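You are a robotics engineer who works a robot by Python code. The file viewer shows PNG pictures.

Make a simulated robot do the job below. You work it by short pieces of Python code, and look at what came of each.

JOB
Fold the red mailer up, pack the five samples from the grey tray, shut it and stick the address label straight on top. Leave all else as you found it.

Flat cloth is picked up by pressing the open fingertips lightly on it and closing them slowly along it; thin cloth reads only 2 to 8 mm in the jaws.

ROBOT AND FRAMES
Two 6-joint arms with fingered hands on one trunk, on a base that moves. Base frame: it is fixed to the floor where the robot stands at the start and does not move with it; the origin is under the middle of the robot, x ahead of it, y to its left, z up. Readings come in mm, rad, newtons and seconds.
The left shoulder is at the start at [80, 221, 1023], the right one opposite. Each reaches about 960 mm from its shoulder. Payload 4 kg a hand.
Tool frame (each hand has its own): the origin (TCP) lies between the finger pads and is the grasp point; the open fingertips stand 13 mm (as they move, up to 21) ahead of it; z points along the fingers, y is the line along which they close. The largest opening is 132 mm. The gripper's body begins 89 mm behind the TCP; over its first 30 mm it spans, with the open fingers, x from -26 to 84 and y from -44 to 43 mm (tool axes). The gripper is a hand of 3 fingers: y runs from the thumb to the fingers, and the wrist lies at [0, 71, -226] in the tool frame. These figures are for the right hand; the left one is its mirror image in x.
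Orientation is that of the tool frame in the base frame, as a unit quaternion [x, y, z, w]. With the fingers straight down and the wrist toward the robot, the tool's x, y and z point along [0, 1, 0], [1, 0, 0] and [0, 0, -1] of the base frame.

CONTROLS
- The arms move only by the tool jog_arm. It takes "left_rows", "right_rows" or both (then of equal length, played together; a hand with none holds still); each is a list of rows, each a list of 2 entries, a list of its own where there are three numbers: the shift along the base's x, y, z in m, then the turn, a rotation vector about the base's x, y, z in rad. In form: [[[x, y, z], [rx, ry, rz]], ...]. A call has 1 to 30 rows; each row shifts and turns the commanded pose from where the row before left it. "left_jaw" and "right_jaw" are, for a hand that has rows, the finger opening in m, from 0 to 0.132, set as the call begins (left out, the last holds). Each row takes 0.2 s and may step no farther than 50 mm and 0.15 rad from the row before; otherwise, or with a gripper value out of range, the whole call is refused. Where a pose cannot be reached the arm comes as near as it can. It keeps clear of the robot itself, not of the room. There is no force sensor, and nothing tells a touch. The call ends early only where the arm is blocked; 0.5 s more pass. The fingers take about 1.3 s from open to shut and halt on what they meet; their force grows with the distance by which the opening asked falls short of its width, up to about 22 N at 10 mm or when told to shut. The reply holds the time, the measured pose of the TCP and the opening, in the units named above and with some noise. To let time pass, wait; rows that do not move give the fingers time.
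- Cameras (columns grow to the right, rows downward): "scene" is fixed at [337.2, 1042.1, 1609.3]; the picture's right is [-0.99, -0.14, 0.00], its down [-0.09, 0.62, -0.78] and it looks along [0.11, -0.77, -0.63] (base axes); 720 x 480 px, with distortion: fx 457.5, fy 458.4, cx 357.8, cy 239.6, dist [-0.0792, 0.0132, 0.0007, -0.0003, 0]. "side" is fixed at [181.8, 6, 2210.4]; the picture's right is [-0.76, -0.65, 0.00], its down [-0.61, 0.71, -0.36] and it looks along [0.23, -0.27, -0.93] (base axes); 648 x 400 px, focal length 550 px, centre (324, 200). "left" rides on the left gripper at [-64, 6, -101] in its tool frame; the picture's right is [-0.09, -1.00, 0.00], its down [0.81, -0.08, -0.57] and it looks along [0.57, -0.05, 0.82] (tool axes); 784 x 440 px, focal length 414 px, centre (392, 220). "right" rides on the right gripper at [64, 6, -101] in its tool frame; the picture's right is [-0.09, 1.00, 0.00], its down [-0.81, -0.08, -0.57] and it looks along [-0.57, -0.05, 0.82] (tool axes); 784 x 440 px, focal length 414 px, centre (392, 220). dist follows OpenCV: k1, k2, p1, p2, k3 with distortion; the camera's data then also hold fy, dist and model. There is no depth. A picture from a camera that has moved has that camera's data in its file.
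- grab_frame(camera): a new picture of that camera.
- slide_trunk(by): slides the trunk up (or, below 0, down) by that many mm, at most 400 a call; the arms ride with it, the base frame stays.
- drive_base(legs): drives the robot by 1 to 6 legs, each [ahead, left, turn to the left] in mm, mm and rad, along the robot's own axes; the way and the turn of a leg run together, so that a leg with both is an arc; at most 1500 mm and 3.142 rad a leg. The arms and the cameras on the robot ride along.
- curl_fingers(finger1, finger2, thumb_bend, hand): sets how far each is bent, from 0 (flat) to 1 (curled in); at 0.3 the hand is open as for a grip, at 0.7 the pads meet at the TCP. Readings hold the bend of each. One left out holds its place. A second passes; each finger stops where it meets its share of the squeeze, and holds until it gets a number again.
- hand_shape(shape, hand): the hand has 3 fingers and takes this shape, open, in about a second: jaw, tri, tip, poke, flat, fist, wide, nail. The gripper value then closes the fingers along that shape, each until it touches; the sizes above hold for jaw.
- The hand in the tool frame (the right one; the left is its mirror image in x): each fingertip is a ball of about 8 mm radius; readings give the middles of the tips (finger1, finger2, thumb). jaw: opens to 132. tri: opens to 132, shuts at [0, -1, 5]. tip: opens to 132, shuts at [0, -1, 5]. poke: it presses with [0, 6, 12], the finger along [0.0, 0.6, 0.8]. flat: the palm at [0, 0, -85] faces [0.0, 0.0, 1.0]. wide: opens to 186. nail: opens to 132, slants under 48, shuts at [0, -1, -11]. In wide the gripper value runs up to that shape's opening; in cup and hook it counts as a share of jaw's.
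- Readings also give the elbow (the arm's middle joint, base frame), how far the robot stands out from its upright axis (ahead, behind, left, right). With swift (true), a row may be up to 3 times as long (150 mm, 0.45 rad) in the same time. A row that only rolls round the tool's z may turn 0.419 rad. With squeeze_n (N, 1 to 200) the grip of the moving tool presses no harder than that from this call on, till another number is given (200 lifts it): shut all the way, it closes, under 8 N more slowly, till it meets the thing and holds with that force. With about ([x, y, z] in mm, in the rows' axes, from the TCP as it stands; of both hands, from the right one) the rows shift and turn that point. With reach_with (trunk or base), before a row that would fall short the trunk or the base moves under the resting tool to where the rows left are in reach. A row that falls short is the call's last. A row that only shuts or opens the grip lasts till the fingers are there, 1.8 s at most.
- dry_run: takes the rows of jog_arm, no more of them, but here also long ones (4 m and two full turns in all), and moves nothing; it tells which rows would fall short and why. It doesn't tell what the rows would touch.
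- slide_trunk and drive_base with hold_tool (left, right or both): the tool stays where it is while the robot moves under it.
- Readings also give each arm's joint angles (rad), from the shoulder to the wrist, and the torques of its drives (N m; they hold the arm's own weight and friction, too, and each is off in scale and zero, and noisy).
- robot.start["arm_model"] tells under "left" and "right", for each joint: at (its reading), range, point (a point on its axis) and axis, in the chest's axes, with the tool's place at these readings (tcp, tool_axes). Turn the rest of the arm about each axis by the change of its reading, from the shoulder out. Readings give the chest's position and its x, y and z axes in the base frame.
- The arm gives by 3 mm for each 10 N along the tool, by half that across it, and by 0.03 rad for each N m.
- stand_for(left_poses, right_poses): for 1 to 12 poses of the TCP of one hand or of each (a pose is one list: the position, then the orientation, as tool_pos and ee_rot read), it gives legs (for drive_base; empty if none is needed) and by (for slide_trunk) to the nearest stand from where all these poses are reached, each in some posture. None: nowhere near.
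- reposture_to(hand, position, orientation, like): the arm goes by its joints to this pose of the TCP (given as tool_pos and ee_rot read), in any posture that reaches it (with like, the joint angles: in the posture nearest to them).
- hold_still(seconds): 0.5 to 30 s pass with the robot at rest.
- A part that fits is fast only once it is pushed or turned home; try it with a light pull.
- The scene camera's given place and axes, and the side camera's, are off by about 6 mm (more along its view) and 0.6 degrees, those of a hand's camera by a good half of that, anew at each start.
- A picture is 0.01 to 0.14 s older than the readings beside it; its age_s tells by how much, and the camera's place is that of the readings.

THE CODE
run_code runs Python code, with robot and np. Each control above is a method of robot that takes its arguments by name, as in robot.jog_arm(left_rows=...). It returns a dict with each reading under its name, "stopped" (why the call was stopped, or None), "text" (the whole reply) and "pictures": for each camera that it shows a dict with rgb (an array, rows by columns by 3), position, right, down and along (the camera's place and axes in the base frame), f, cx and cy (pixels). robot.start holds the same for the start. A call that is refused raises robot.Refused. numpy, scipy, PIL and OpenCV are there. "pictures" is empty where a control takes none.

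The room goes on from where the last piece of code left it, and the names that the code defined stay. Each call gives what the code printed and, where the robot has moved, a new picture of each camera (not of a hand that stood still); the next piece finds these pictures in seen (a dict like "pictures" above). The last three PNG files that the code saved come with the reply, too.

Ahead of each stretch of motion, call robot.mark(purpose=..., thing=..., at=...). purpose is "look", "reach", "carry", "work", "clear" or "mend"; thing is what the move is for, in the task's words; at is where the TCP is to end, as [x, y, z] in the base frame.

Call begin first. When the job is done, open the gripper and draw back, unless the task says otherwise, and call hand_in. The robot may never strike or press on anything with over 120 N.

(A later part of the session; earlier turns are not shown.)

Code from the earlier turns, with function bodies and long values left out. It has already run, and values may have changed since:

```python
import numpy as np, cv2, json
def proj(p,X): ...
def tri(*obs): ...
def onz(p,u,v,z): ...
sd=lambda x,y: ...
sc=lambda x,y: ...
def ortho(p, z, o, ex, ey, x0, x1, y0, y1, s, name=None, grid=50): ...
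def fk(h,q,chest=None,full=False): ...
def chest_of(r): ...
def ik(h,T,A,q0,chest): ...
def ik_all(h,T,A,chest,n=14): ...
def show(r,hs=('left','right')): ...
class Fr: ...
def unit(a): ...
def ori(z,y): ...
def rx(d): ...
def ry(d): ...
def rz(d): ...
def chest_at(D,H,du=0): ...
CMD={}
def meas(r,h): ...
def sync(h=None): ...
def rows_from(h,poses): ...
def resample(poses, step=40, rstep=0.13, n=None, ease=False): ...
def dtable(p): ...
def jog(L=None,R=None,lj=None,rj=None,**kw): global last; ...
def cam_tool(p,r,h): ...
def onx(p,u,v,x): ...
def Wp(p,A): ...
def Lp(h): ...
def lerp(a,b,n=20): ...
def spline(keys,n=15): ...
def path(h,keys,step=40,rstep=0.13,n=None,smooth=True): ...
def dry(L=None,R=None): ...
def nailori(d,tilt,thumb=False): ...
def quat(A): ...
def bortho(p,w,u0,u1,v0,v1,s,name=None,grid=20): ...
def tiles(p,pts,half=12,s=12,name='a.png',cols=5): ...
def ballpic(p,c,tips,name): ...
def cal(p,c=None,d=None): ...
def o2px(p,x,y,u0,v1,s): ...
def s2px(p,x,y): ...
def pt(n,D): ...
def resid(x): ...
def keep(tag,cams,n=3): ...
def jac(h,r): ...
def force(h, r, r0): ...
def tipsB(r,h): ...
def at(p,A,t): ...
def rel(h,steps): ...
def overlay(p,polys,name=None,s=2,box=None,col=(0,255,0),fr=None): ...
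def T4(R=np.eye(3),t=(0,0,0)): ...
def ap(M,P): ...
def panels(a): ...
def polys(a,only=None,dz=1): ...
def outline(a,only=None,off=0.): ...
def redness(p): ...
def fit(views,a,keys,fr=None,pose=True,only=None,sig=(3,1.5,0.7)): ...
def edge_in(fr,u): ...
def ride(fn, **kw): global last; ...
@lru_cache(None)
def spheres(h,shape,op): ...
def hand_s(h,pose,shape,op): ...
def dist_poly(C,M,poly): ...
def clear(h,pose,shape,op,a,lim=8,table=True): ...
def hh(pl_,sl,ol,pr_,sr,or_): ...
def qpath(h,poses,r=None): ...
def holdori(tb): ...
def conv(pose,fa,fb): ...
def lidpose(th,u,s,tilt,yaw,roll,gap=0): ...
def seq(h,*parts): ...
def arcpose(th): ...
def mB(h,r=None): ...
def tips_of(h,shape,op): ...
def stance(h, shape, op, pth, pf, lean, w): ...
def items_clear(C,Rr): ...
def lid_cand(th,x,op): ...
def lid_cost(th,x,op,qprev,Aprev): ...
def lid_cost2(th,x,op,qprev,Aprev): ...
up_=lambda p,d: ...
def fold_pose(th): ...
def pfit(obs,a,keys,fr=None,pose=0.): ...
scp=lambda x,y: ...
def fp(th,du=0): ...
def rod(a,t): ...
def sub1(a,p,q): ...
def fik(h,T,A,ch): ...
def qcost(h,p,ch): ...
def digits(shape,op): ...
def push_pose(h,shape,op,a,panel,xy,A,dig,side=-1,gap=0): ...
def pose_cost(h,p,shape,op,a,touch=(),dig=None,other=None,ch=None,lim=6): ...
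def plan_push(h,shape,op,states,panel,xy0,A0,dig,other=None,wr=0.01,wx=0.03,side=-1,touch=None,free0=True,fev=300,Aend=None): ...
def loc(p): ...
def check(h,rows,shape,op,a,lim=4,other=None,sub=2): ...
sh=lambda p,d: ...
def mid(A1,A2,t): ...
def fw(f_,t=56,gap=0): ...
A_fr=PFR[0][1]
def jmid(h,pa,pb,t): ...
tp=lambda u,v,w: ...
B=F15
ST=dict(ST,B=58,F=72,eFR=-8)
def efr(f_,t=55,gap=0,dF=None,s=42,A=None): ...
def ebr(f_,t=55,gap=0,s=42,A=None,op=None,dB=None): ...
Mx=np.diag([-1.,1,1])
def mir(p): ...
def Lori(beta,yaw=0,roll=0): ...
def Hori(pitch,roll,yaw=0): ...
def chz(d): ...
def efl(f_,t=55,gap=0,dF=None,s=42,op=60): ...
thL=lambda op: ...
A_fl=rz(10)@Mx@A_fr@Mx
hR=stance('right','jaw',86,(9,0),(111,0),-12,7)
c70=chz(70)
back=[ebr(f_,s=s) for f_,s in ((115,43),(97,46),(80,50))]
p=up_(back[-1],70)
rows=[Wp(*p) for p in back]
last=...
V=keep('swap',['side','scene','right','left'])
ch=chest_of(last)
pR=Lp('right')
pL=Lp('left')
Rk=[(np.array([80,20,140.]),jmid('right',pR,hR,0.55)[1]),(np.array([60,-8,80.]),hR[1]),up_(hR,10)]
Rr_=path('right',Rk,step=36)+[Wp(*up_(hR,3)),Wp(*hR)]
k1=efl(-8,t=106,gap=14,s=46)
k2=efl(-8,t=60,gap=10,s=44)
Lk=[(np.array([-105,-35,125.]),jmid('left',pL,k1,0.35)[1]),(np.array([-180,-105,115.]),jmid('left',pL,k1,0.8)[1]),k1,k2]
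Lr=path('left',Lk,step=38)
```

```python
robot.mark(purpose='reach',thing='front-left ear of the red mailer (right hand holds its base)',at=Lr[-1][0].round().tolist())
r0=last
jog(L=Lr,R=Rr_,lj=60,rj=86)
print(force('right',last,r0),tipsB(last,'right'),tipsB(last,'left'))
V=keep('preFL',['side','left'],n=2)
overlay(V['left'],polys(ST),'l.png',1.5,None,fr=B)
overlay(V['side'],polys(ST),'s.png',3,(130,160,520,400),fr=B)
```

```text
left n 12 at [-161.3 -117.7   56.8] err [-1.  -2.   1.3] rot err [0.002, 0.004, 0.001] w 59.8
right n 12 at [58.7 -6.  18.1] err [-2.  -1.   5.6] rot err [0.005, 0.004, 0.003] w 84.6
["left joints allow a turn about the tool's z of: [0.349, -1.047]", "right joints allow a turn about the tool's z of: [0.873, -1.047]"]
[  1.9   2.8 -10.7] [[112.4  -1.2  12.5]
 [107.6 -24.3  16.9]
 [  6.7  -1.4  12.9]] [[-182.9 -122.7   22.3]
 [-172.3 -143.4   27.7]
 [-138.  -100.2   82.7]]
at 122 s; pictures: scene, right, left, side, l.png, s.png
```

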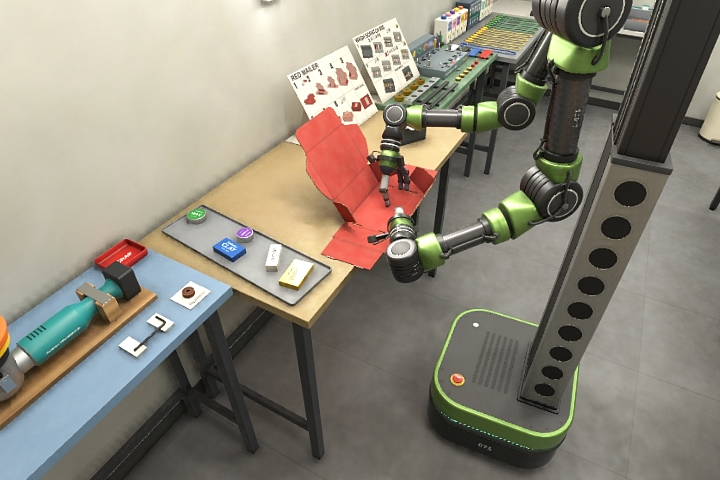

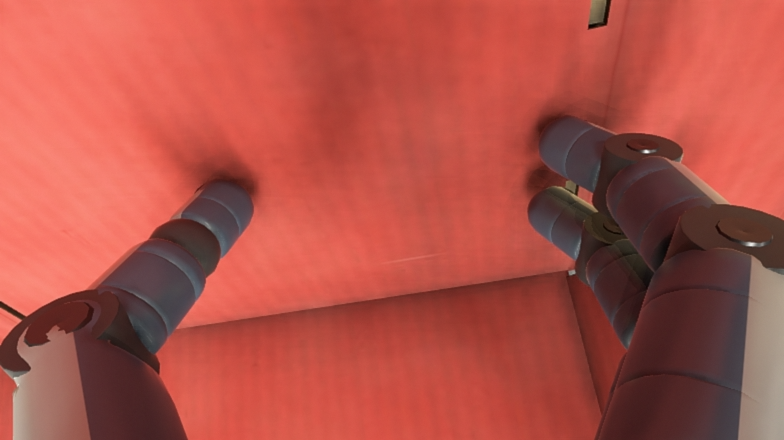

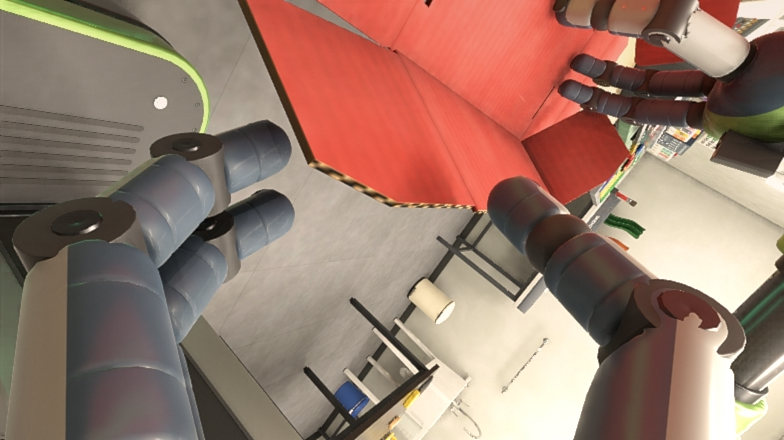

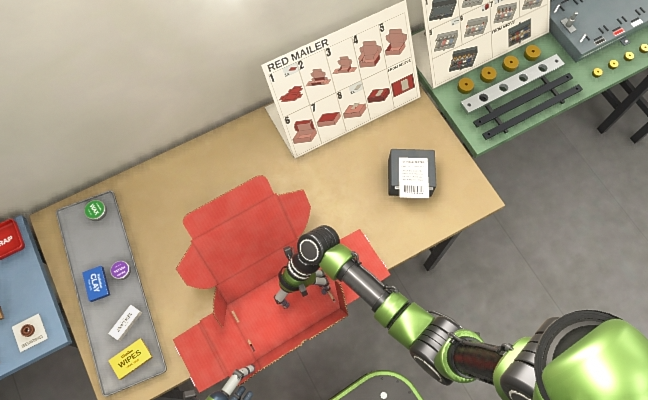

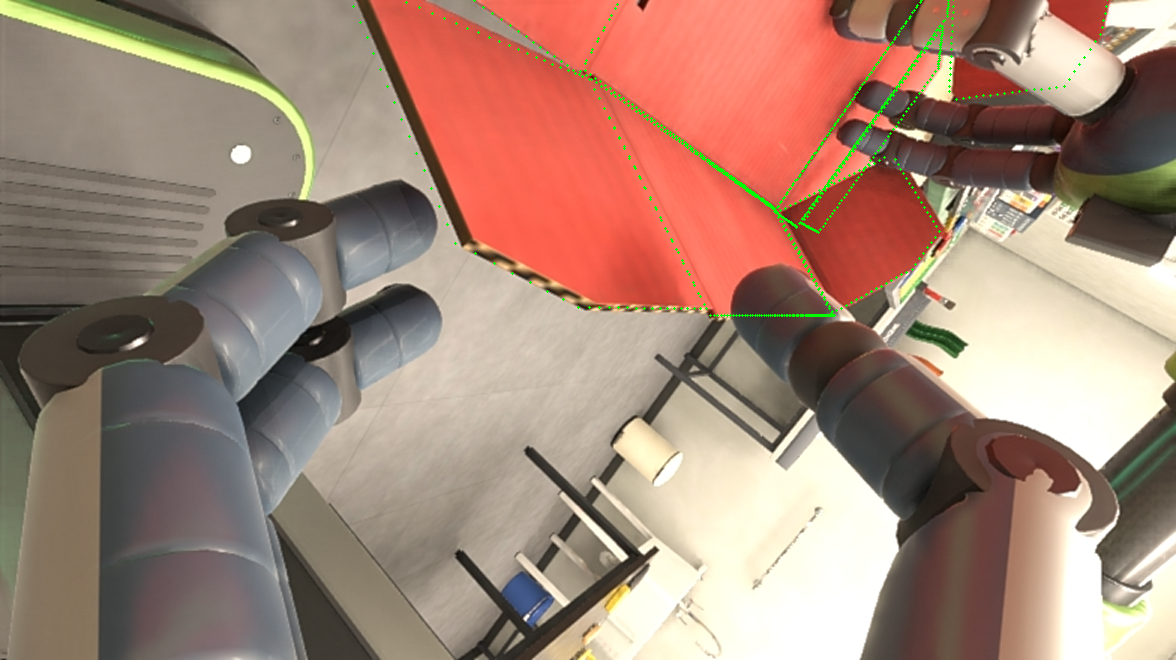

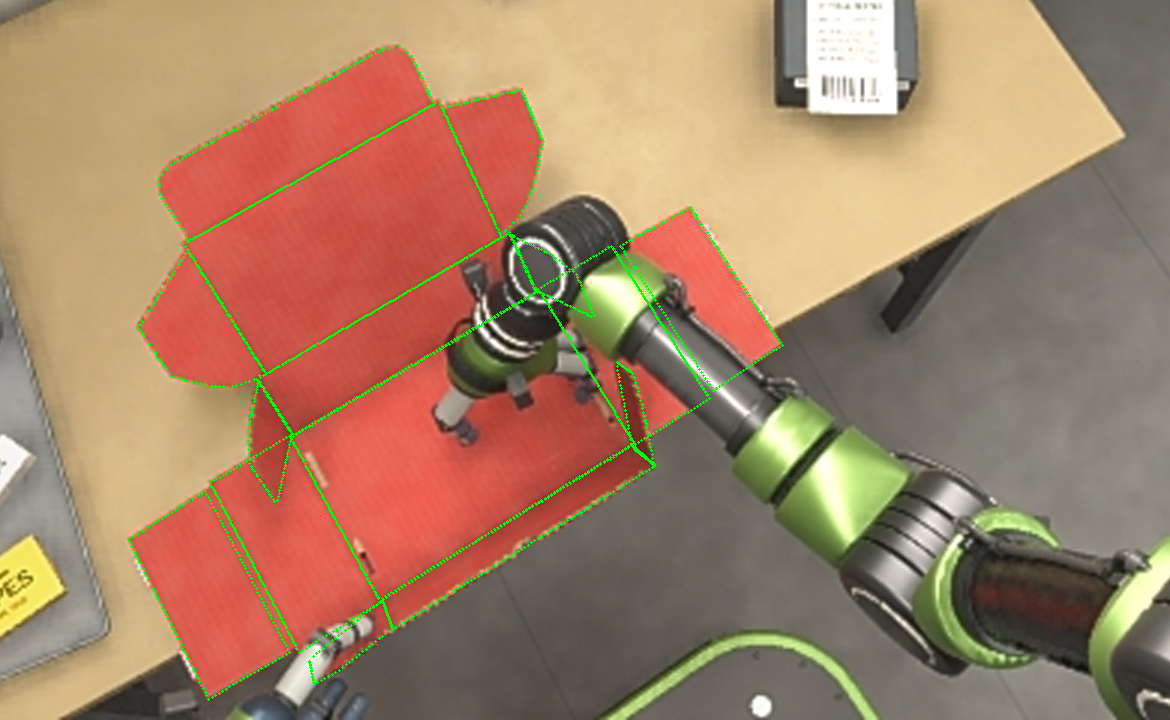

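```python
arcL=[efl(f_) for f_ in (3,23,43,63,83,101,117,131)]
def wing_th(al,rho,v,gap=0,side='L'):
    a=np.radians(al); s=-1 if side=='L' else 1
    return np.array([s*(123.6+rho*np.cos(a)+(9+gap)*np.sin(a)),v,1+rho*np.sin(a)-(9+gap)*np.cos(a)])
Ah=Lori(44,42)
hk=at(wing_th(0,142,-63,gap=12),Ah,thL(132)); hk0=sh(hk,(-24,-24,2))
lift=[(0,142,-63,4,44,42),(8,140,-61,2,44,42),(20,137,-58,0,44,41),(34,132,-55,0,44,40),(48,126,-52,0,45,38),(62,120,-49,0,46,35),(77,114,-46,0,47,32),(91,110,-44,0,48,29),(104,108,-43,0,50,26)]
LP=[at(wing_th(al,rho,v,g),Lori(b,yw),thL(132)) for al,rho,v,g,b,yw in lift]
for p,l in zip([hk0,hk]+LP,[(0,),(0,)]+lift):
    a=dict(ST,oL=l[0],eFL=max(65,l[0]),eBL=max(61,l[0])); q,s_,el=fik('left',*Wp(*p),ch); C,R_,N=hand_s('left',p,'jaw',132)
    print(l[0],p[0].round(),q.round(),round(s_),hh(p,'jaw',132,hR,'jaw',86)[0],round(items_clear(C,R_)),clear('left',p,'jaw',132,a,lim=10))
keepC=CMD['left']; CMD['left']=Wp(*arcL[-1])
backL=[efl(100,s=44),efl(70,s=46,gap=2)]
go=path('left',backL+[(np.array([-195,-75,80.]),mid(A_fl,Ah,.3)),(np.array([-285,-125,25.]),mid(A_fl,Ah,.8)),up_(hk0,15),hk],step=38)
check('left',go,'jaw',132,[dict(ST,eFL=e) for e in (105,80,66)]+[dict(ST,eFL=66)]*20,lim=14)
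CMD['left']=keepC
```

```text
0 [-330. -124.  -69.] [  62.   10.   36.   72. -103.   43.] 0 294 99 {}
0 [-306. -100.  -71.] [ 56.   9.  38.  76. -99.  45.] 0 265 99 {'thm/iL-': 1, 'thd/iL-': 4}
0 [-306. -100.  -63.] [ 56.   7.  43.  76. -99.  48.] 0 263 99 {'thm/iL+': 5, 'thm/iL-': -1, 'thd/iL-': -4, 'thT/iL-': 4}
8 [-305.  -98.  -42.] [  56.    3.   53.   78. -100.   54.] 0 256 99 {'thm/iL+': 4, 'thm/iL-': -3, 'thd/iL-': -5, 'thT/iL-': 2}
20 [-297.  -94.  -12.] [  54.   -1.   64.   79. -101.   61.] 0 244 99 {'thm/iL+': 9, 'thm/iL-': -5, 'thd/iL-': -3, 'thT/iL-': 0}
34 [-280.  -90.   16.] [  52.   -5.   73.   81. -101.   67.] 0 226 99 {'thm/iL-': -1, 'thd/iL-': 0, 'thT/iL-': 0}
48 [-259.  -86.   38.] [  48.   -8.   81.   82. -100.   71.] 0 205 99 {'thm/iL-': 4, 'thd/iL-': 2, 'thT/iL-': 0}
62 [-234.  -81.   53.] [ 43. -10.  86.  82. -98.  75.] 0 181 99 {'thm/iL-': 10, 'thd/iL-': 3, 'thT/iL-': 0}
77 [-207.  -76.   62.] [ 38. -11.  89.  81. -96.  77.] 0 155 99 {'thd/iL-': 4, 'thT/iL-': 0}
91 [-182.  -72.   64.] [ 33. -12.  91.  81. -94.  78.] 0 131 99 {'thd/iL-': 5, 'thT/iL-': 0}
104 [-160.  -69.   63.] [ 28. -12.  92.  80. -92.  79.] 0 109 99 {'thd/iL-': 6, 'thT/iL-': 0}
0 [-119.  -34.   96.] [ 21  -7  87  89 -86  92]    {'f2T/F+': 14, 'f2d/eFL-': 9, 'f2T/eFL-': 6}
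1 [-154.  -48.   91.] [ 27  -8  87  88 -91  90]    {}
2 [-184.  -69.   83.] [ 34  -9  87  87 -95  87]    {}
3 [-215.  -87.   72.] [ 41 -10  87  85 -99  83]    {}
4 [-245. -105.   57.] [  48   -9   84   83 -103   78]    {}
5 [-273. -120.   37.] [  54   -8   79   80 -106   73]    {}
6 [-297. -128.    9.] [  59   -5   71   78 -107   66]    {}
7 [-317. -129.  -23.] [  61    1   59   75 -107   58]    {}
8 [-330. -123.  -56.] [  61    7   43   73 -103   48]    {'thT/iL+': 11, 'thT/iL-': 9}
9 [-306. -100.  -71.] [ 56   9  37  76 -98  45]    {'thd/iL-': 3, 'thT/iL-': 5, 'thm/iL+': 11, 'thm/iL-': 1}
at 122 s; pictures: none, as the robot has not moved
```

```python
rows=[Wp(*p) for p in arcL]
robot.mark(purpose='work',thing='front-left ear of the red mailer',at=rows[-1][0].round().tolist())
r0=last
jog(L=rows)
print(force('right',last,r0),force('left',last,r0),tipsB(last,'left'))
a=dict(ST,F=64.5,eFL=131)
print([clear('left',arcL[-1],'jaw',o,a,lim=8) for o in (60,80,100)])
V=keep('eFLfold',['side','left'],n=2)
overlay(V['left'],polys(a),'l.png',1.5,None,fr=B)
overlay(V['side'],polys(a),'s.png',3,(130,160,520,400),fr=B)
```

```text
left n 8 at [-85.3 -34.5  93.1] err [-2.6 -1.1 -0.1] rot err [0.003, 0.008, -0.0] w 59.7
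["left joints allow a turn about the tool's z of: [1.047, -1.047]"]
[-0.8  0.7 -0.3] [ 0.  -0.2  1.1] [[-107.   -39.4   58.7]
 [ -95.9  -59.9   65.3]
 [ -61.9  -17.   118.9]]
[{'f2d/eFL-': 3, 'f2T/eFL-': 0}, {'f2d/eFL-': 3, 'f2T/eFL-': -1}, {'f2d/eFL-': 2, 'f2T/eFL-': -1}]
at 124 s; pictures: scene, left, side, l.png, s.png
```

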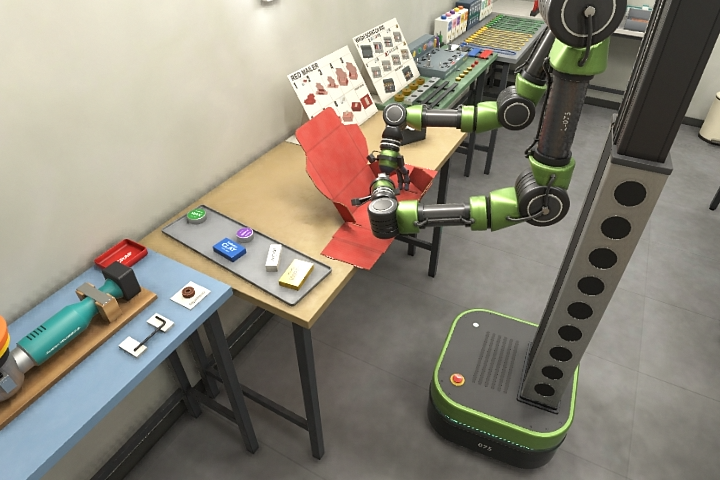

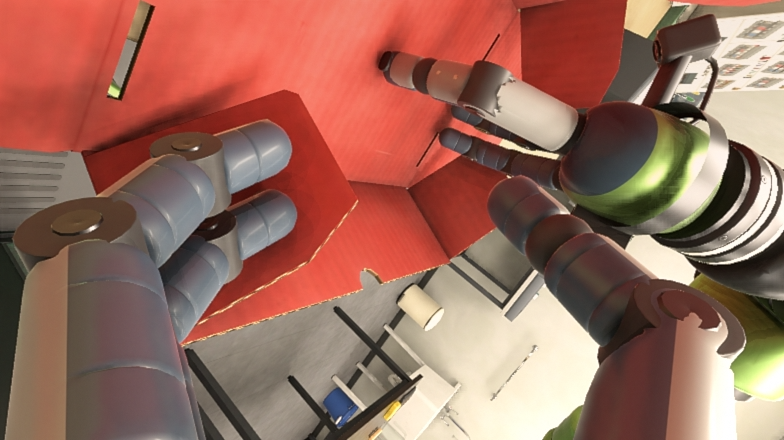

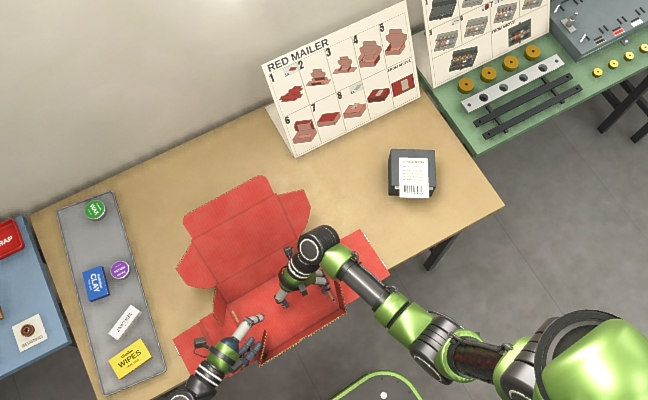

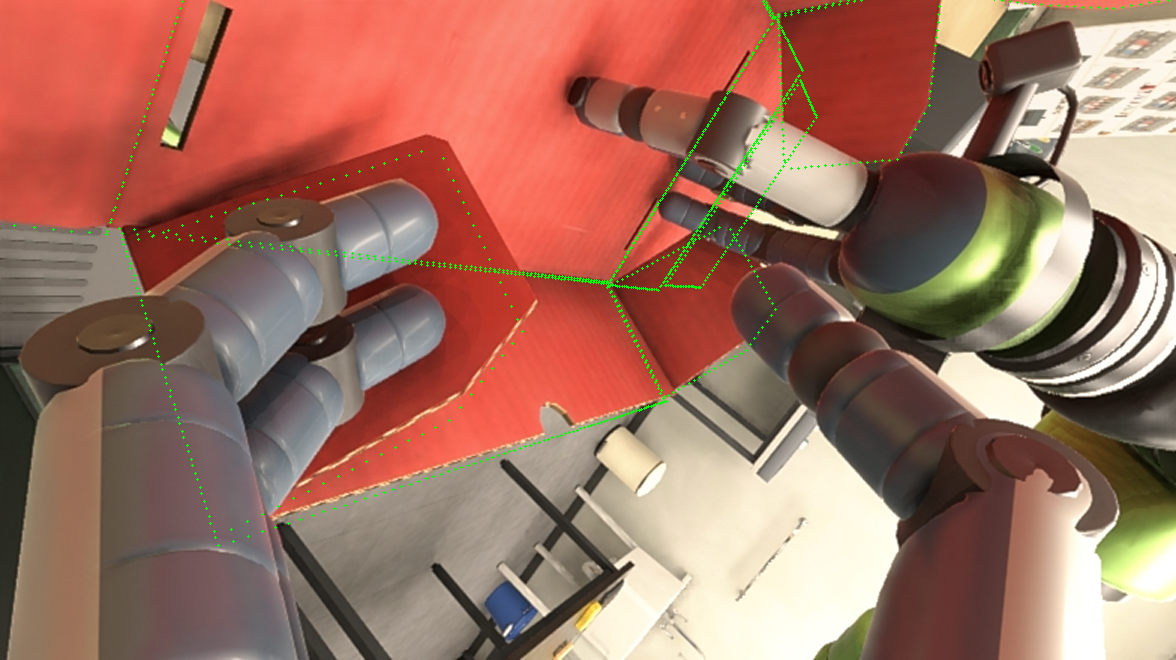

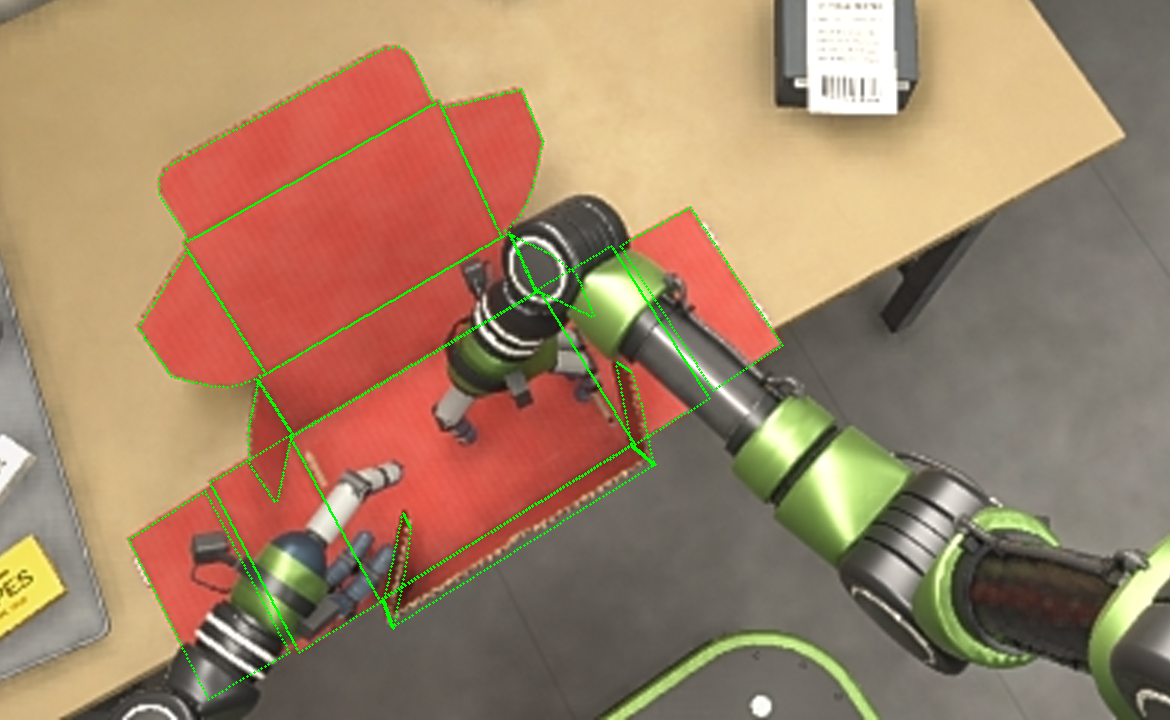

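```python
ST['eFL']=66
go=path('left',backL+[(np.array([-195,-75,80.]),mid(A_fl,Ah,.3)),(np.array([-287,-127,25.]),mid(A_fl,Ah,.8)),sh(hk0,(-3,-3,12)),sh(hk,(0,0,-2))],step=38)
print([clear('left',loc(p),'jaw',132,ST,lim=12) for p in go[2:]])
robot.mark(purpose='reach',thing='left side wall of the red mailer',at=go[-1][0].round().tolist())
r0=last
jog(L=go,lj=132)
print(tipsB(last,'left'))
V=keep('hookL',['side','scene','left'],n=2)
overlay(V['left'],polys(ST),'l.png',1.5,None,fr=B)
overlay(V['scene'],polys(ST),'c.png',4,(270,150,470,330),fr=B)
overlay(V['side'],polys(ST),'s.png',3,(130,160,520,400),fr=B)
```

```text
[{}, {}, {}, {}, {}, {}, {}, {}, {'thm/iL-': 3, 'thd/iL-': 6}]
left n 11 at [-307.9 -100.6  -73.4] err [-1.5 -0.8 -0.2] rot err [0.002, 0.004, 0.002] w 132.0
["left joints allow a turn about the tool's z of: [4.189, -1.745]"]
[[-351.2 -123.5 -129.9]
 [-335.4 -141.3 -129.8]
 [-266.7  -64.3  -22.1]]
at 127 s; pictures: scene, left, side, l.png, c.png, s.png
```

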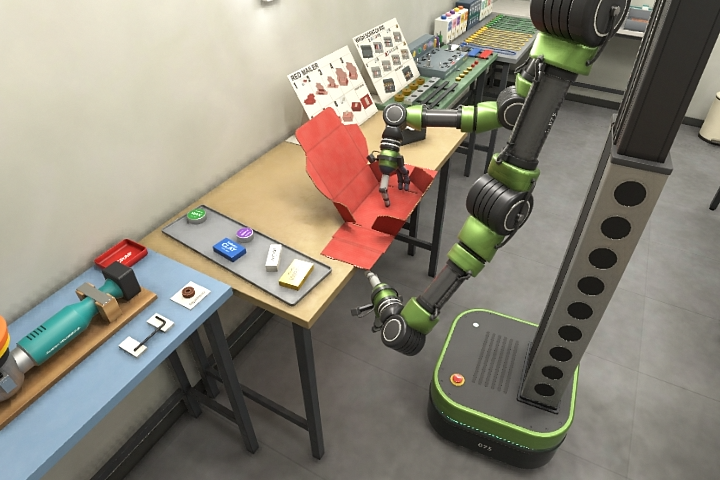

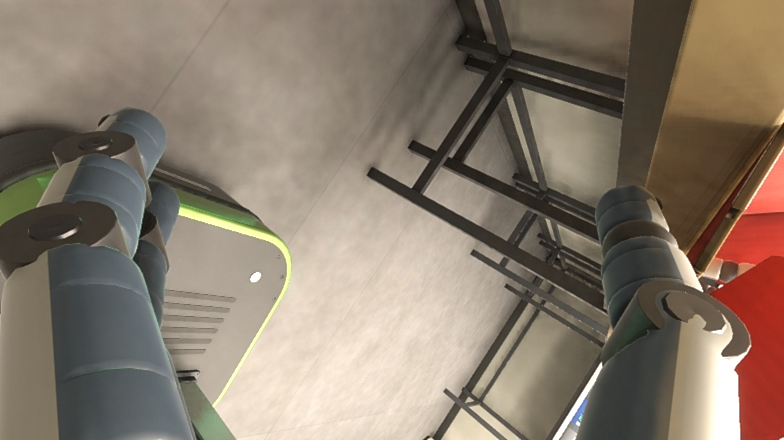

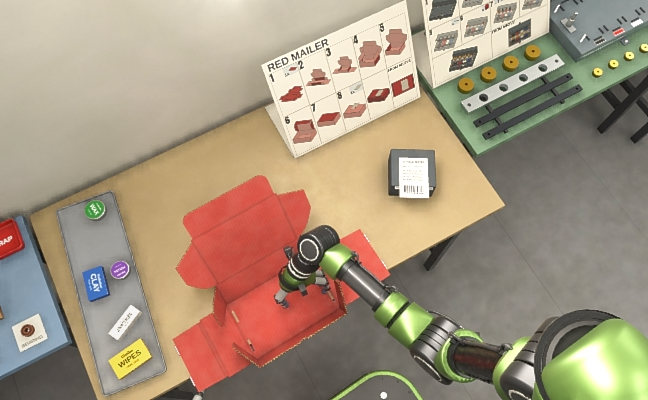

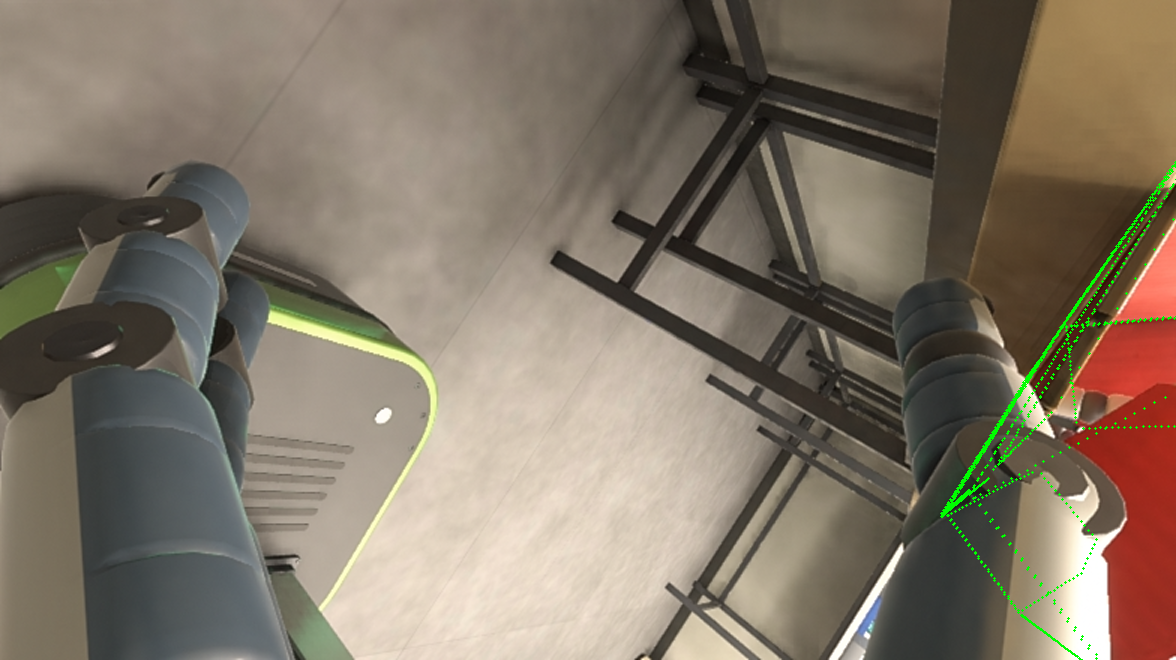

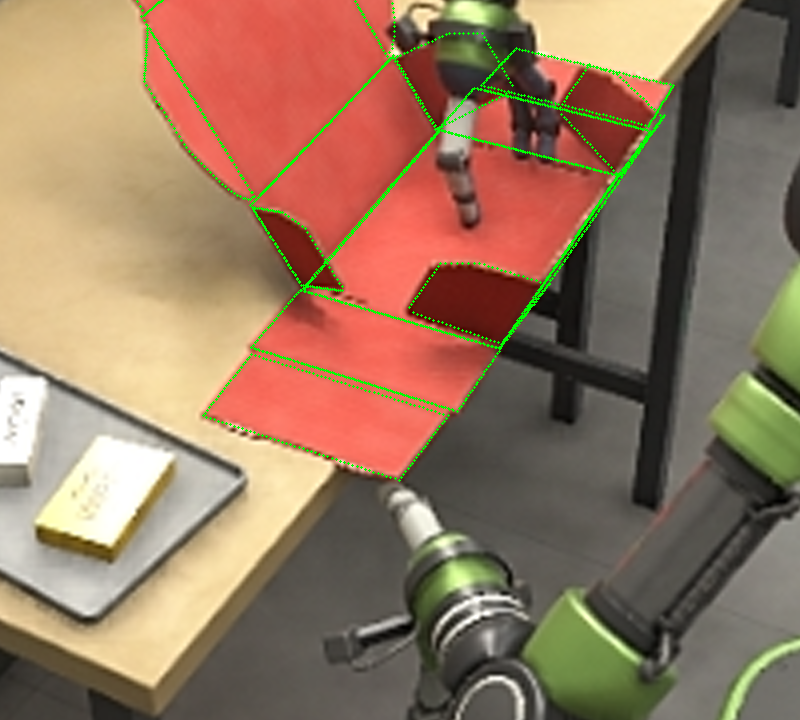

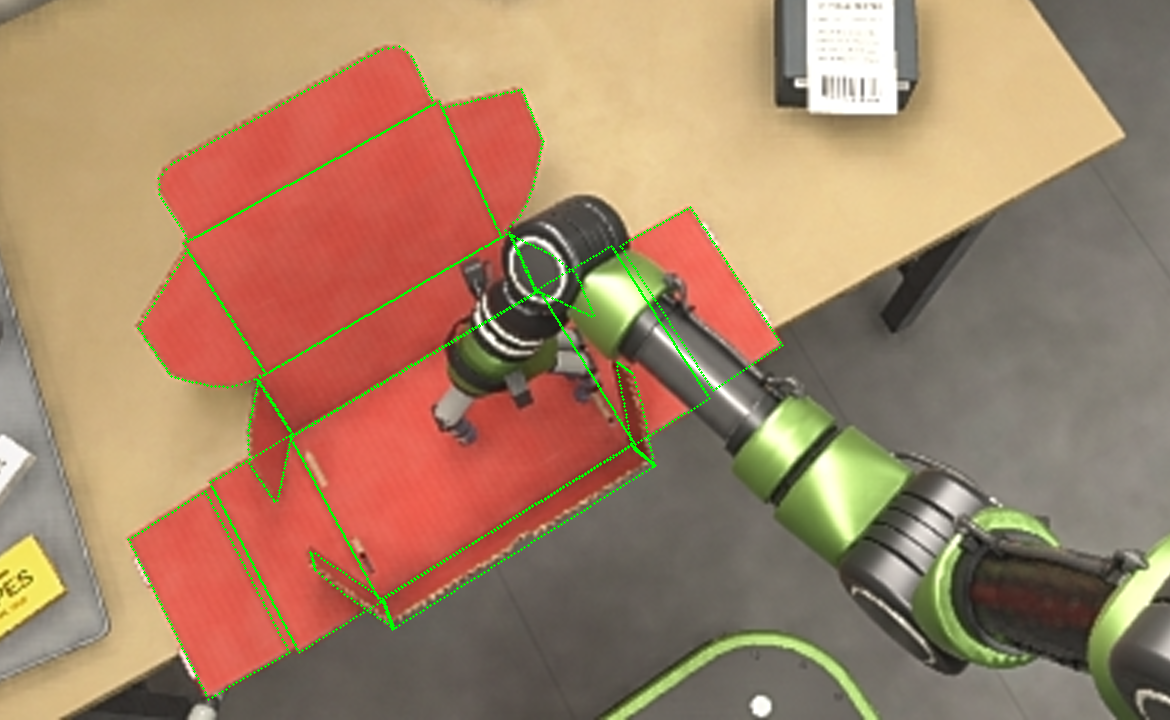

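```python
rows=[Wp(*p) for p in LP[:7]]
robot.mark(purpose='work',thing='left side wall of the red mailer',at=rows[-1][0].round().tolist())
r0=last
jog(L=rows)
print(force('right',last,r0),force('left',last,r0),tipsB(last,'left'))
a=dict(ST,oL=77,eFL=80,eBL=80)
V=keep('wing77',['side','scene','left','right'],n=2)
overlay(V['left'],polys(a),'l.png',1.5,None,fr=B)
overlay(V['scene'],polys(a),'c.png',4,(270,110,470,290),fr=B)
overlay(V['side'],polys(a),'s.png',3,(130,160,520,400),fr=B)
```

```text
left n 7 at [-209.   -78.1   61.3] err [-2.2 -1.6 -0.5] rot err [0.001, 0.009, 0.007] w 131.2
["left joints allow a turn about the tool's z of: [0.524, -1.396]"]
[-0.5  0.2  0.4] [ 3.1  1.7 -0.2] [[-258.3  -95.1    7.6]
 [-245.7 -115.3    7.7]
 [-159.8  -47.9  109.3]]
at 129 s; pictures: scene, left, side, l.png, c.png, s.png
```

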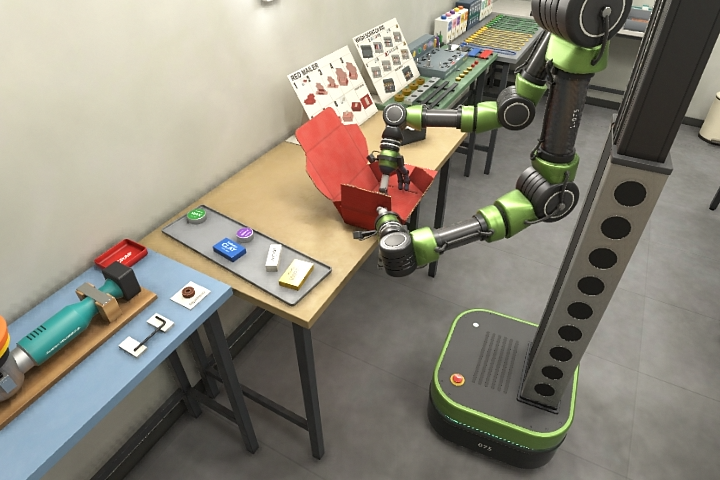

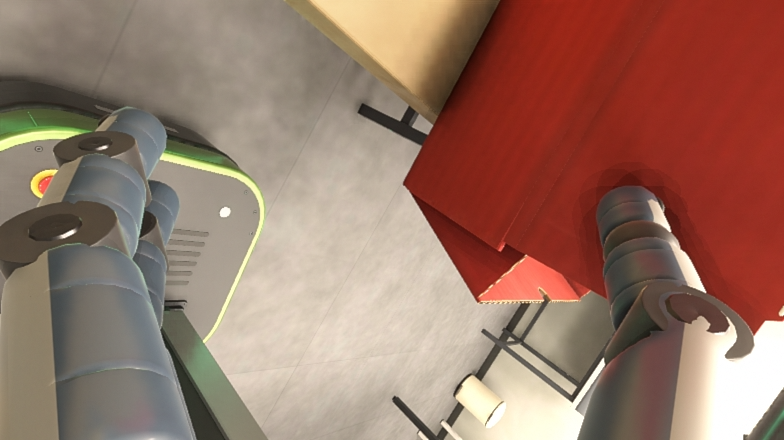

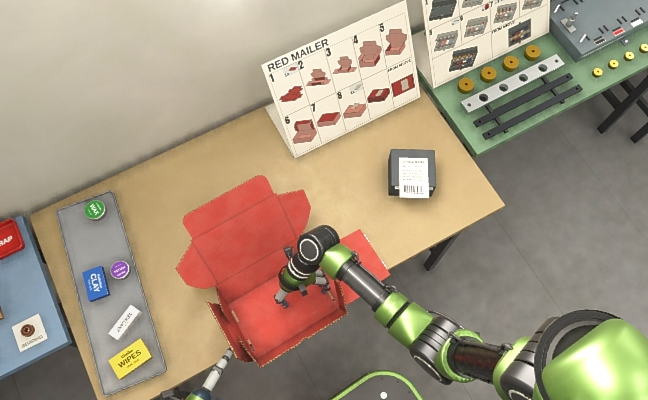

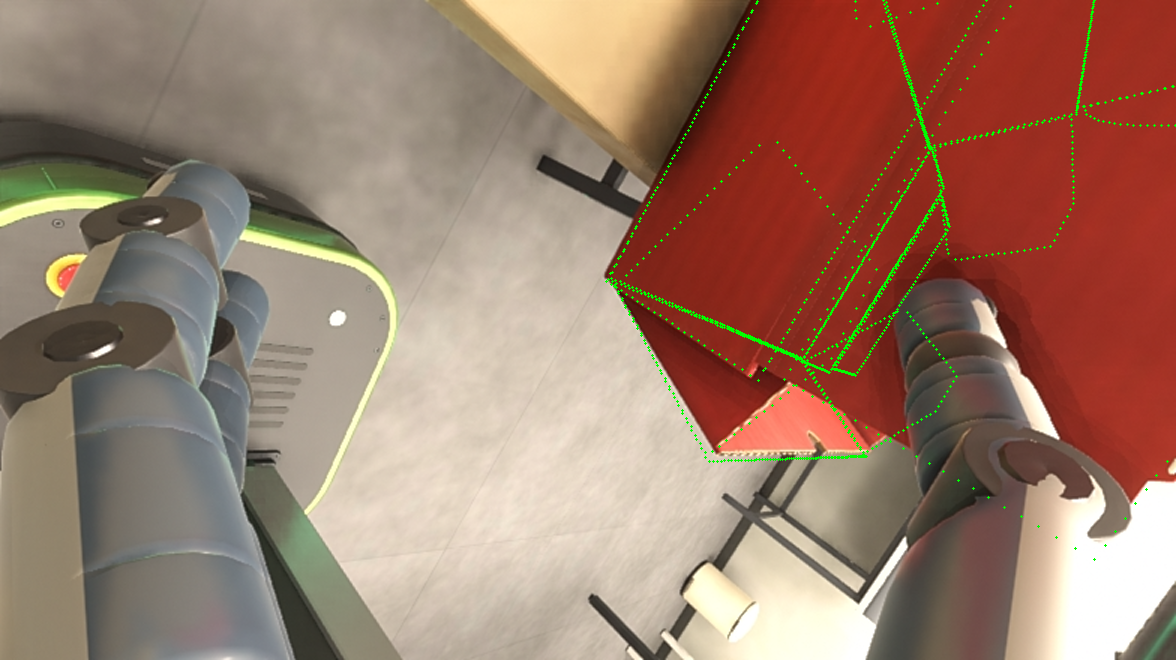

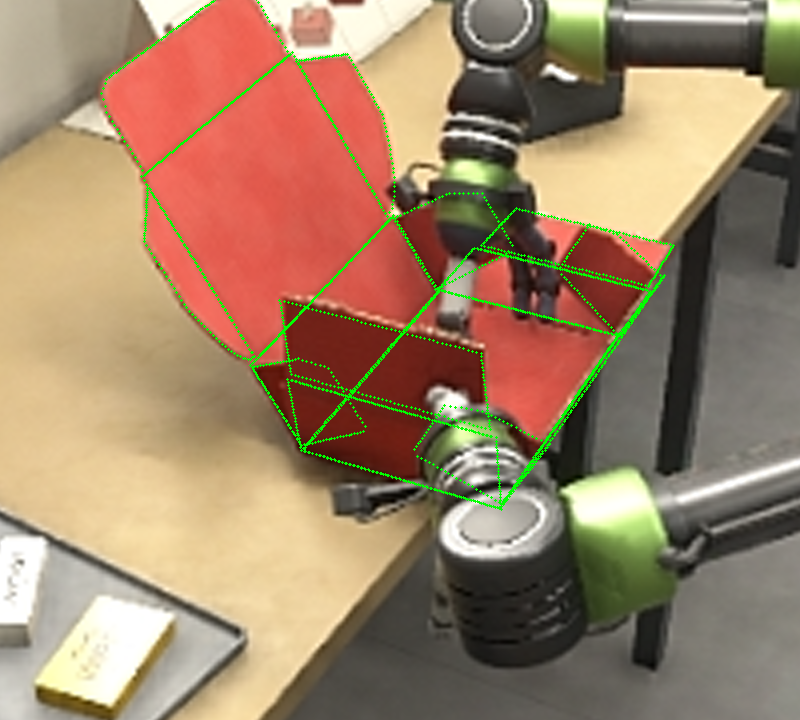

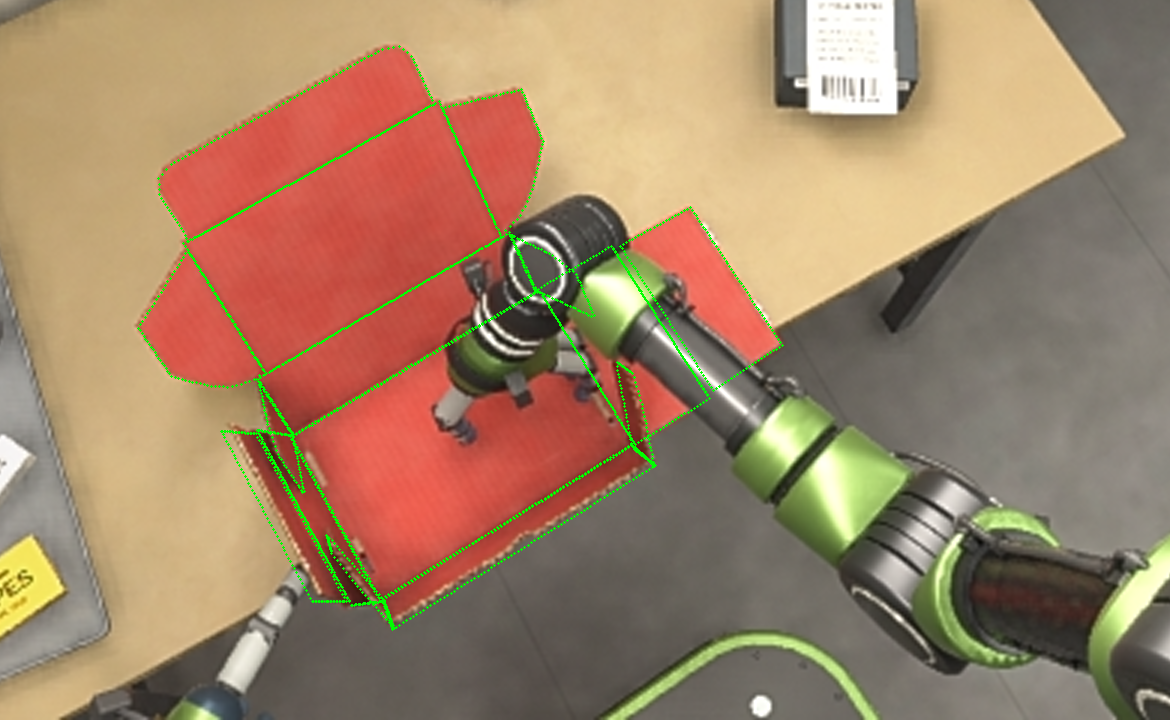

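```python
overlay(V['right'],polys(a),'r.png',1.5,None,fr=B)
F_,a_=fit([V['side'],V['scene'],V['left']],dict(a,oL=75,sL=8),['oL','sL','F'],pose=False,only=['oL','iL','F'])
more=[(88,92,-44,0,48,30),(99,74,-43,0,50,27),(108,70,-43,0,50,26),(85,76,-44,0,48,29),(62,100,-45,0,46,32),(50,118,-46,0,45,34)]
LP2=[at(wing_th(al,rho,v,g),Lori(b,yw),thL(132)) for al,rho,v,g,b,yw in more]
for p,l in zip(LP2,more):
    aa=dict(ST,oL=l[0],eFL=max(65,l[0]),eBL=max(61,l[0])); q,s_,el=fik('left',*Wp(*p),ch); C,R_,N=hand_s('left',p,'jaw',132)
    print(l[0],p[0].round(),q.round(),round(s_),hh(p,'jaw',132,hR,'jaw',86)[0],round(items_clear(C,R_)),clear('left',p,'jaw',132,aa,lim=12))
print(clear('right',hR,'jaw',86,dict(ST,oL=108,sL=12),lim=40))
```

```text
fit [ 0.7 -1.4] yaw -0.84 {'oL': np.float64(76.2), 'sL': np.float64(8.7), 'F': np.float64(69.3)} -104.2
88 [-186.  -73.   45.] [ 34. -11.  87.  81. -93.  75.] 0 130 99 {'thd/eFL-': 11, 'thT/eFL-': 5, 'thT/oL-': 10, 'thd/sL-': 10, 'thT/sL-': 4, 'thd/iL-': 5, 'thT/iL-': 0}
99 [-174.  -70.   30.] [ 30. -10.  84.  79. -92.  74.] 0 113 99 {'thd/eFL-': 6, 'thT/eFL-': 1, 'thd/oL-': 5, 'thT/oL-': 0, 'thd/sL-': 5, 'thT/sL-': 0, 'thd/iL-': 7, 'thT/iL-': 4}
108 [-164.  -69.   25.] [ 28. -10.  83.  79. -91.  73.] 0 103 99 {'thd/eFL-': 5, 'thT/eFL-': 0, 'thd/oL-': 6, 'thT/oL-': 0, 'thd/sL-': 6, 'thT/sL-': 2, 'thd/iL-': 10, 'thT/iL-': 7}
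85 [-190.  -72.   29.] [ 34.  -9.  82.  80. -94.  72.] 0 130 99 {'thd/eFL-': 8, 'thT/eFL-': 3, 'thd/oL-': 5, 'thT/oL-': 0, 'thd/sL-': 5, 'thT/sL-': 0, 'thd/iL-': 5, 'thT/iL-': 2}
62 [-227.  -75.   36.] [ 41.  -7.  80.  81. -98.  72.] 0 168 99 {'thT/sL-': 11, 'thm/iL-': 10, 'thd/iL-': 3, 'thT/iL-': 0}
50 [-253.  -77.   35.] [  45.   -6.   78.   81. -101.   71.] 0 195 99 {'thm/iL-': 6, 'thd/iL-': 2, 'thT/iL-': 0}
{'f1m/base+': 23, 'f1d/base+': 3, 'f1T/base+': -3, 'f2m/base+': 28, 'f2d/base+': 8, 'f2T/base+': 2, 'thm/base+': 22, 'thd/base+': 3, 'thT/base+': -3, 'cam/B+': 37, 'f1p/eBR+': 31, 'f1m/eBR+': 26, 'f1d/eBR+': 31, 'f1m/eFR+': 28, 'f1d/eFR+': 28, 'f1T/eFR+': 37, 'f2p/eFR+': 31, 'f2m/eFR+': 20, 'f2d/eFR+': 19, 'f2T/eFR+': 24, 'cam/lid+': 36, 'f1m/oR+': 24, 'f1d/oR+': 7, 'f1T/oR+': 4, 'f2m/oR+': 29, 'f2d/oR+': 12, 'f2T/oR+': 9, 'f1m/table': 25, 'f1d/table': 5, 'f1T/table': -1, 'f2m/table': 30, 'f2d/table': 10, 'f2T/table': 4, 'thm/table': 24, 'thd/table': 5, 'thT/table': -1}
at 129 s; pictures: r.png
```

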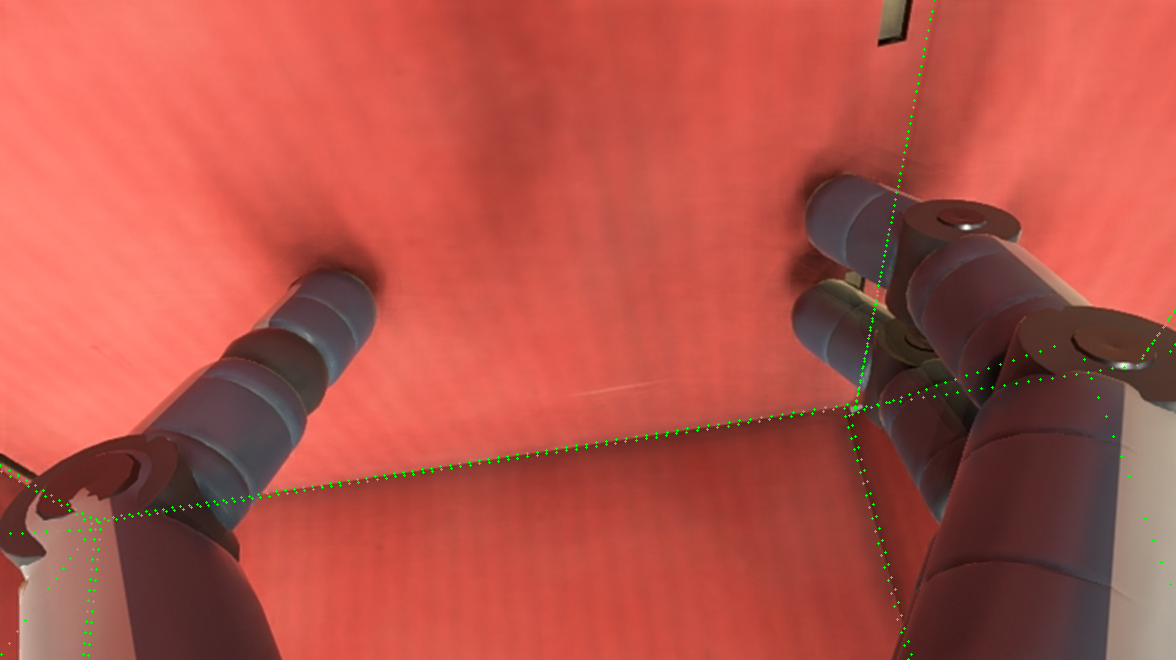

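```python
rows=[Wp(*p) for p in LP2]
robot.mark(purpose='work',thing='left side wall of the red mailer',at=rows[-1][0].round().tolist())
r0=last
jog(L=rows)
print(force('right',last,r0),force('left',last,r0),tipsB(last,'left'))
a=dict(ST,oL=50,sL=4,eFL=66,eBL=63,F=67)
V=keep('wingrest',['side','scene','left'],n=3)
F_,a_=fit([V['side'],V['scene'],V['left']],a,['oL','sL','F','B'],pose=True,only=['oL','iL','F','lid','tuck','dR','iR','oR'])
overlay(V['left'],polys(a_),'l.png',1.5,None,fr=F_)
overlay(V['scene'],polys(a_),'c.png',4,(270,110,470,290),fr=F_)
overlay(V['side'],polys(a_),'s.png',3,(130,160,520,400),fr=F_)
```

```text
left n 6 at [-253.   -77.3   35. ] err [-0.4 -0.1 -0.3] rot err [0.001, 0.0, 0.003] w 132.2
["left joints allow a turn about the tool's z of: [0.524, -1.571]"]
[ 1.3 -0.4 -0. ] [-3.7 -2.5  1.2] [[-299.8  -94.6  -20.8]
 [-286.6 -114.5  -20.6]
 [-207.2  -46.    83.4]]
fit [-0.1  1.3] yaw -0.16 {'oL': np.float64(46.6), 'sL': np.float64(8.8), 'F': np.float64(67.0), 'B': np.float64(56.1)} -359.9
at 131 s; pictures: scene, left, side, l.png, c.png, s.png
```

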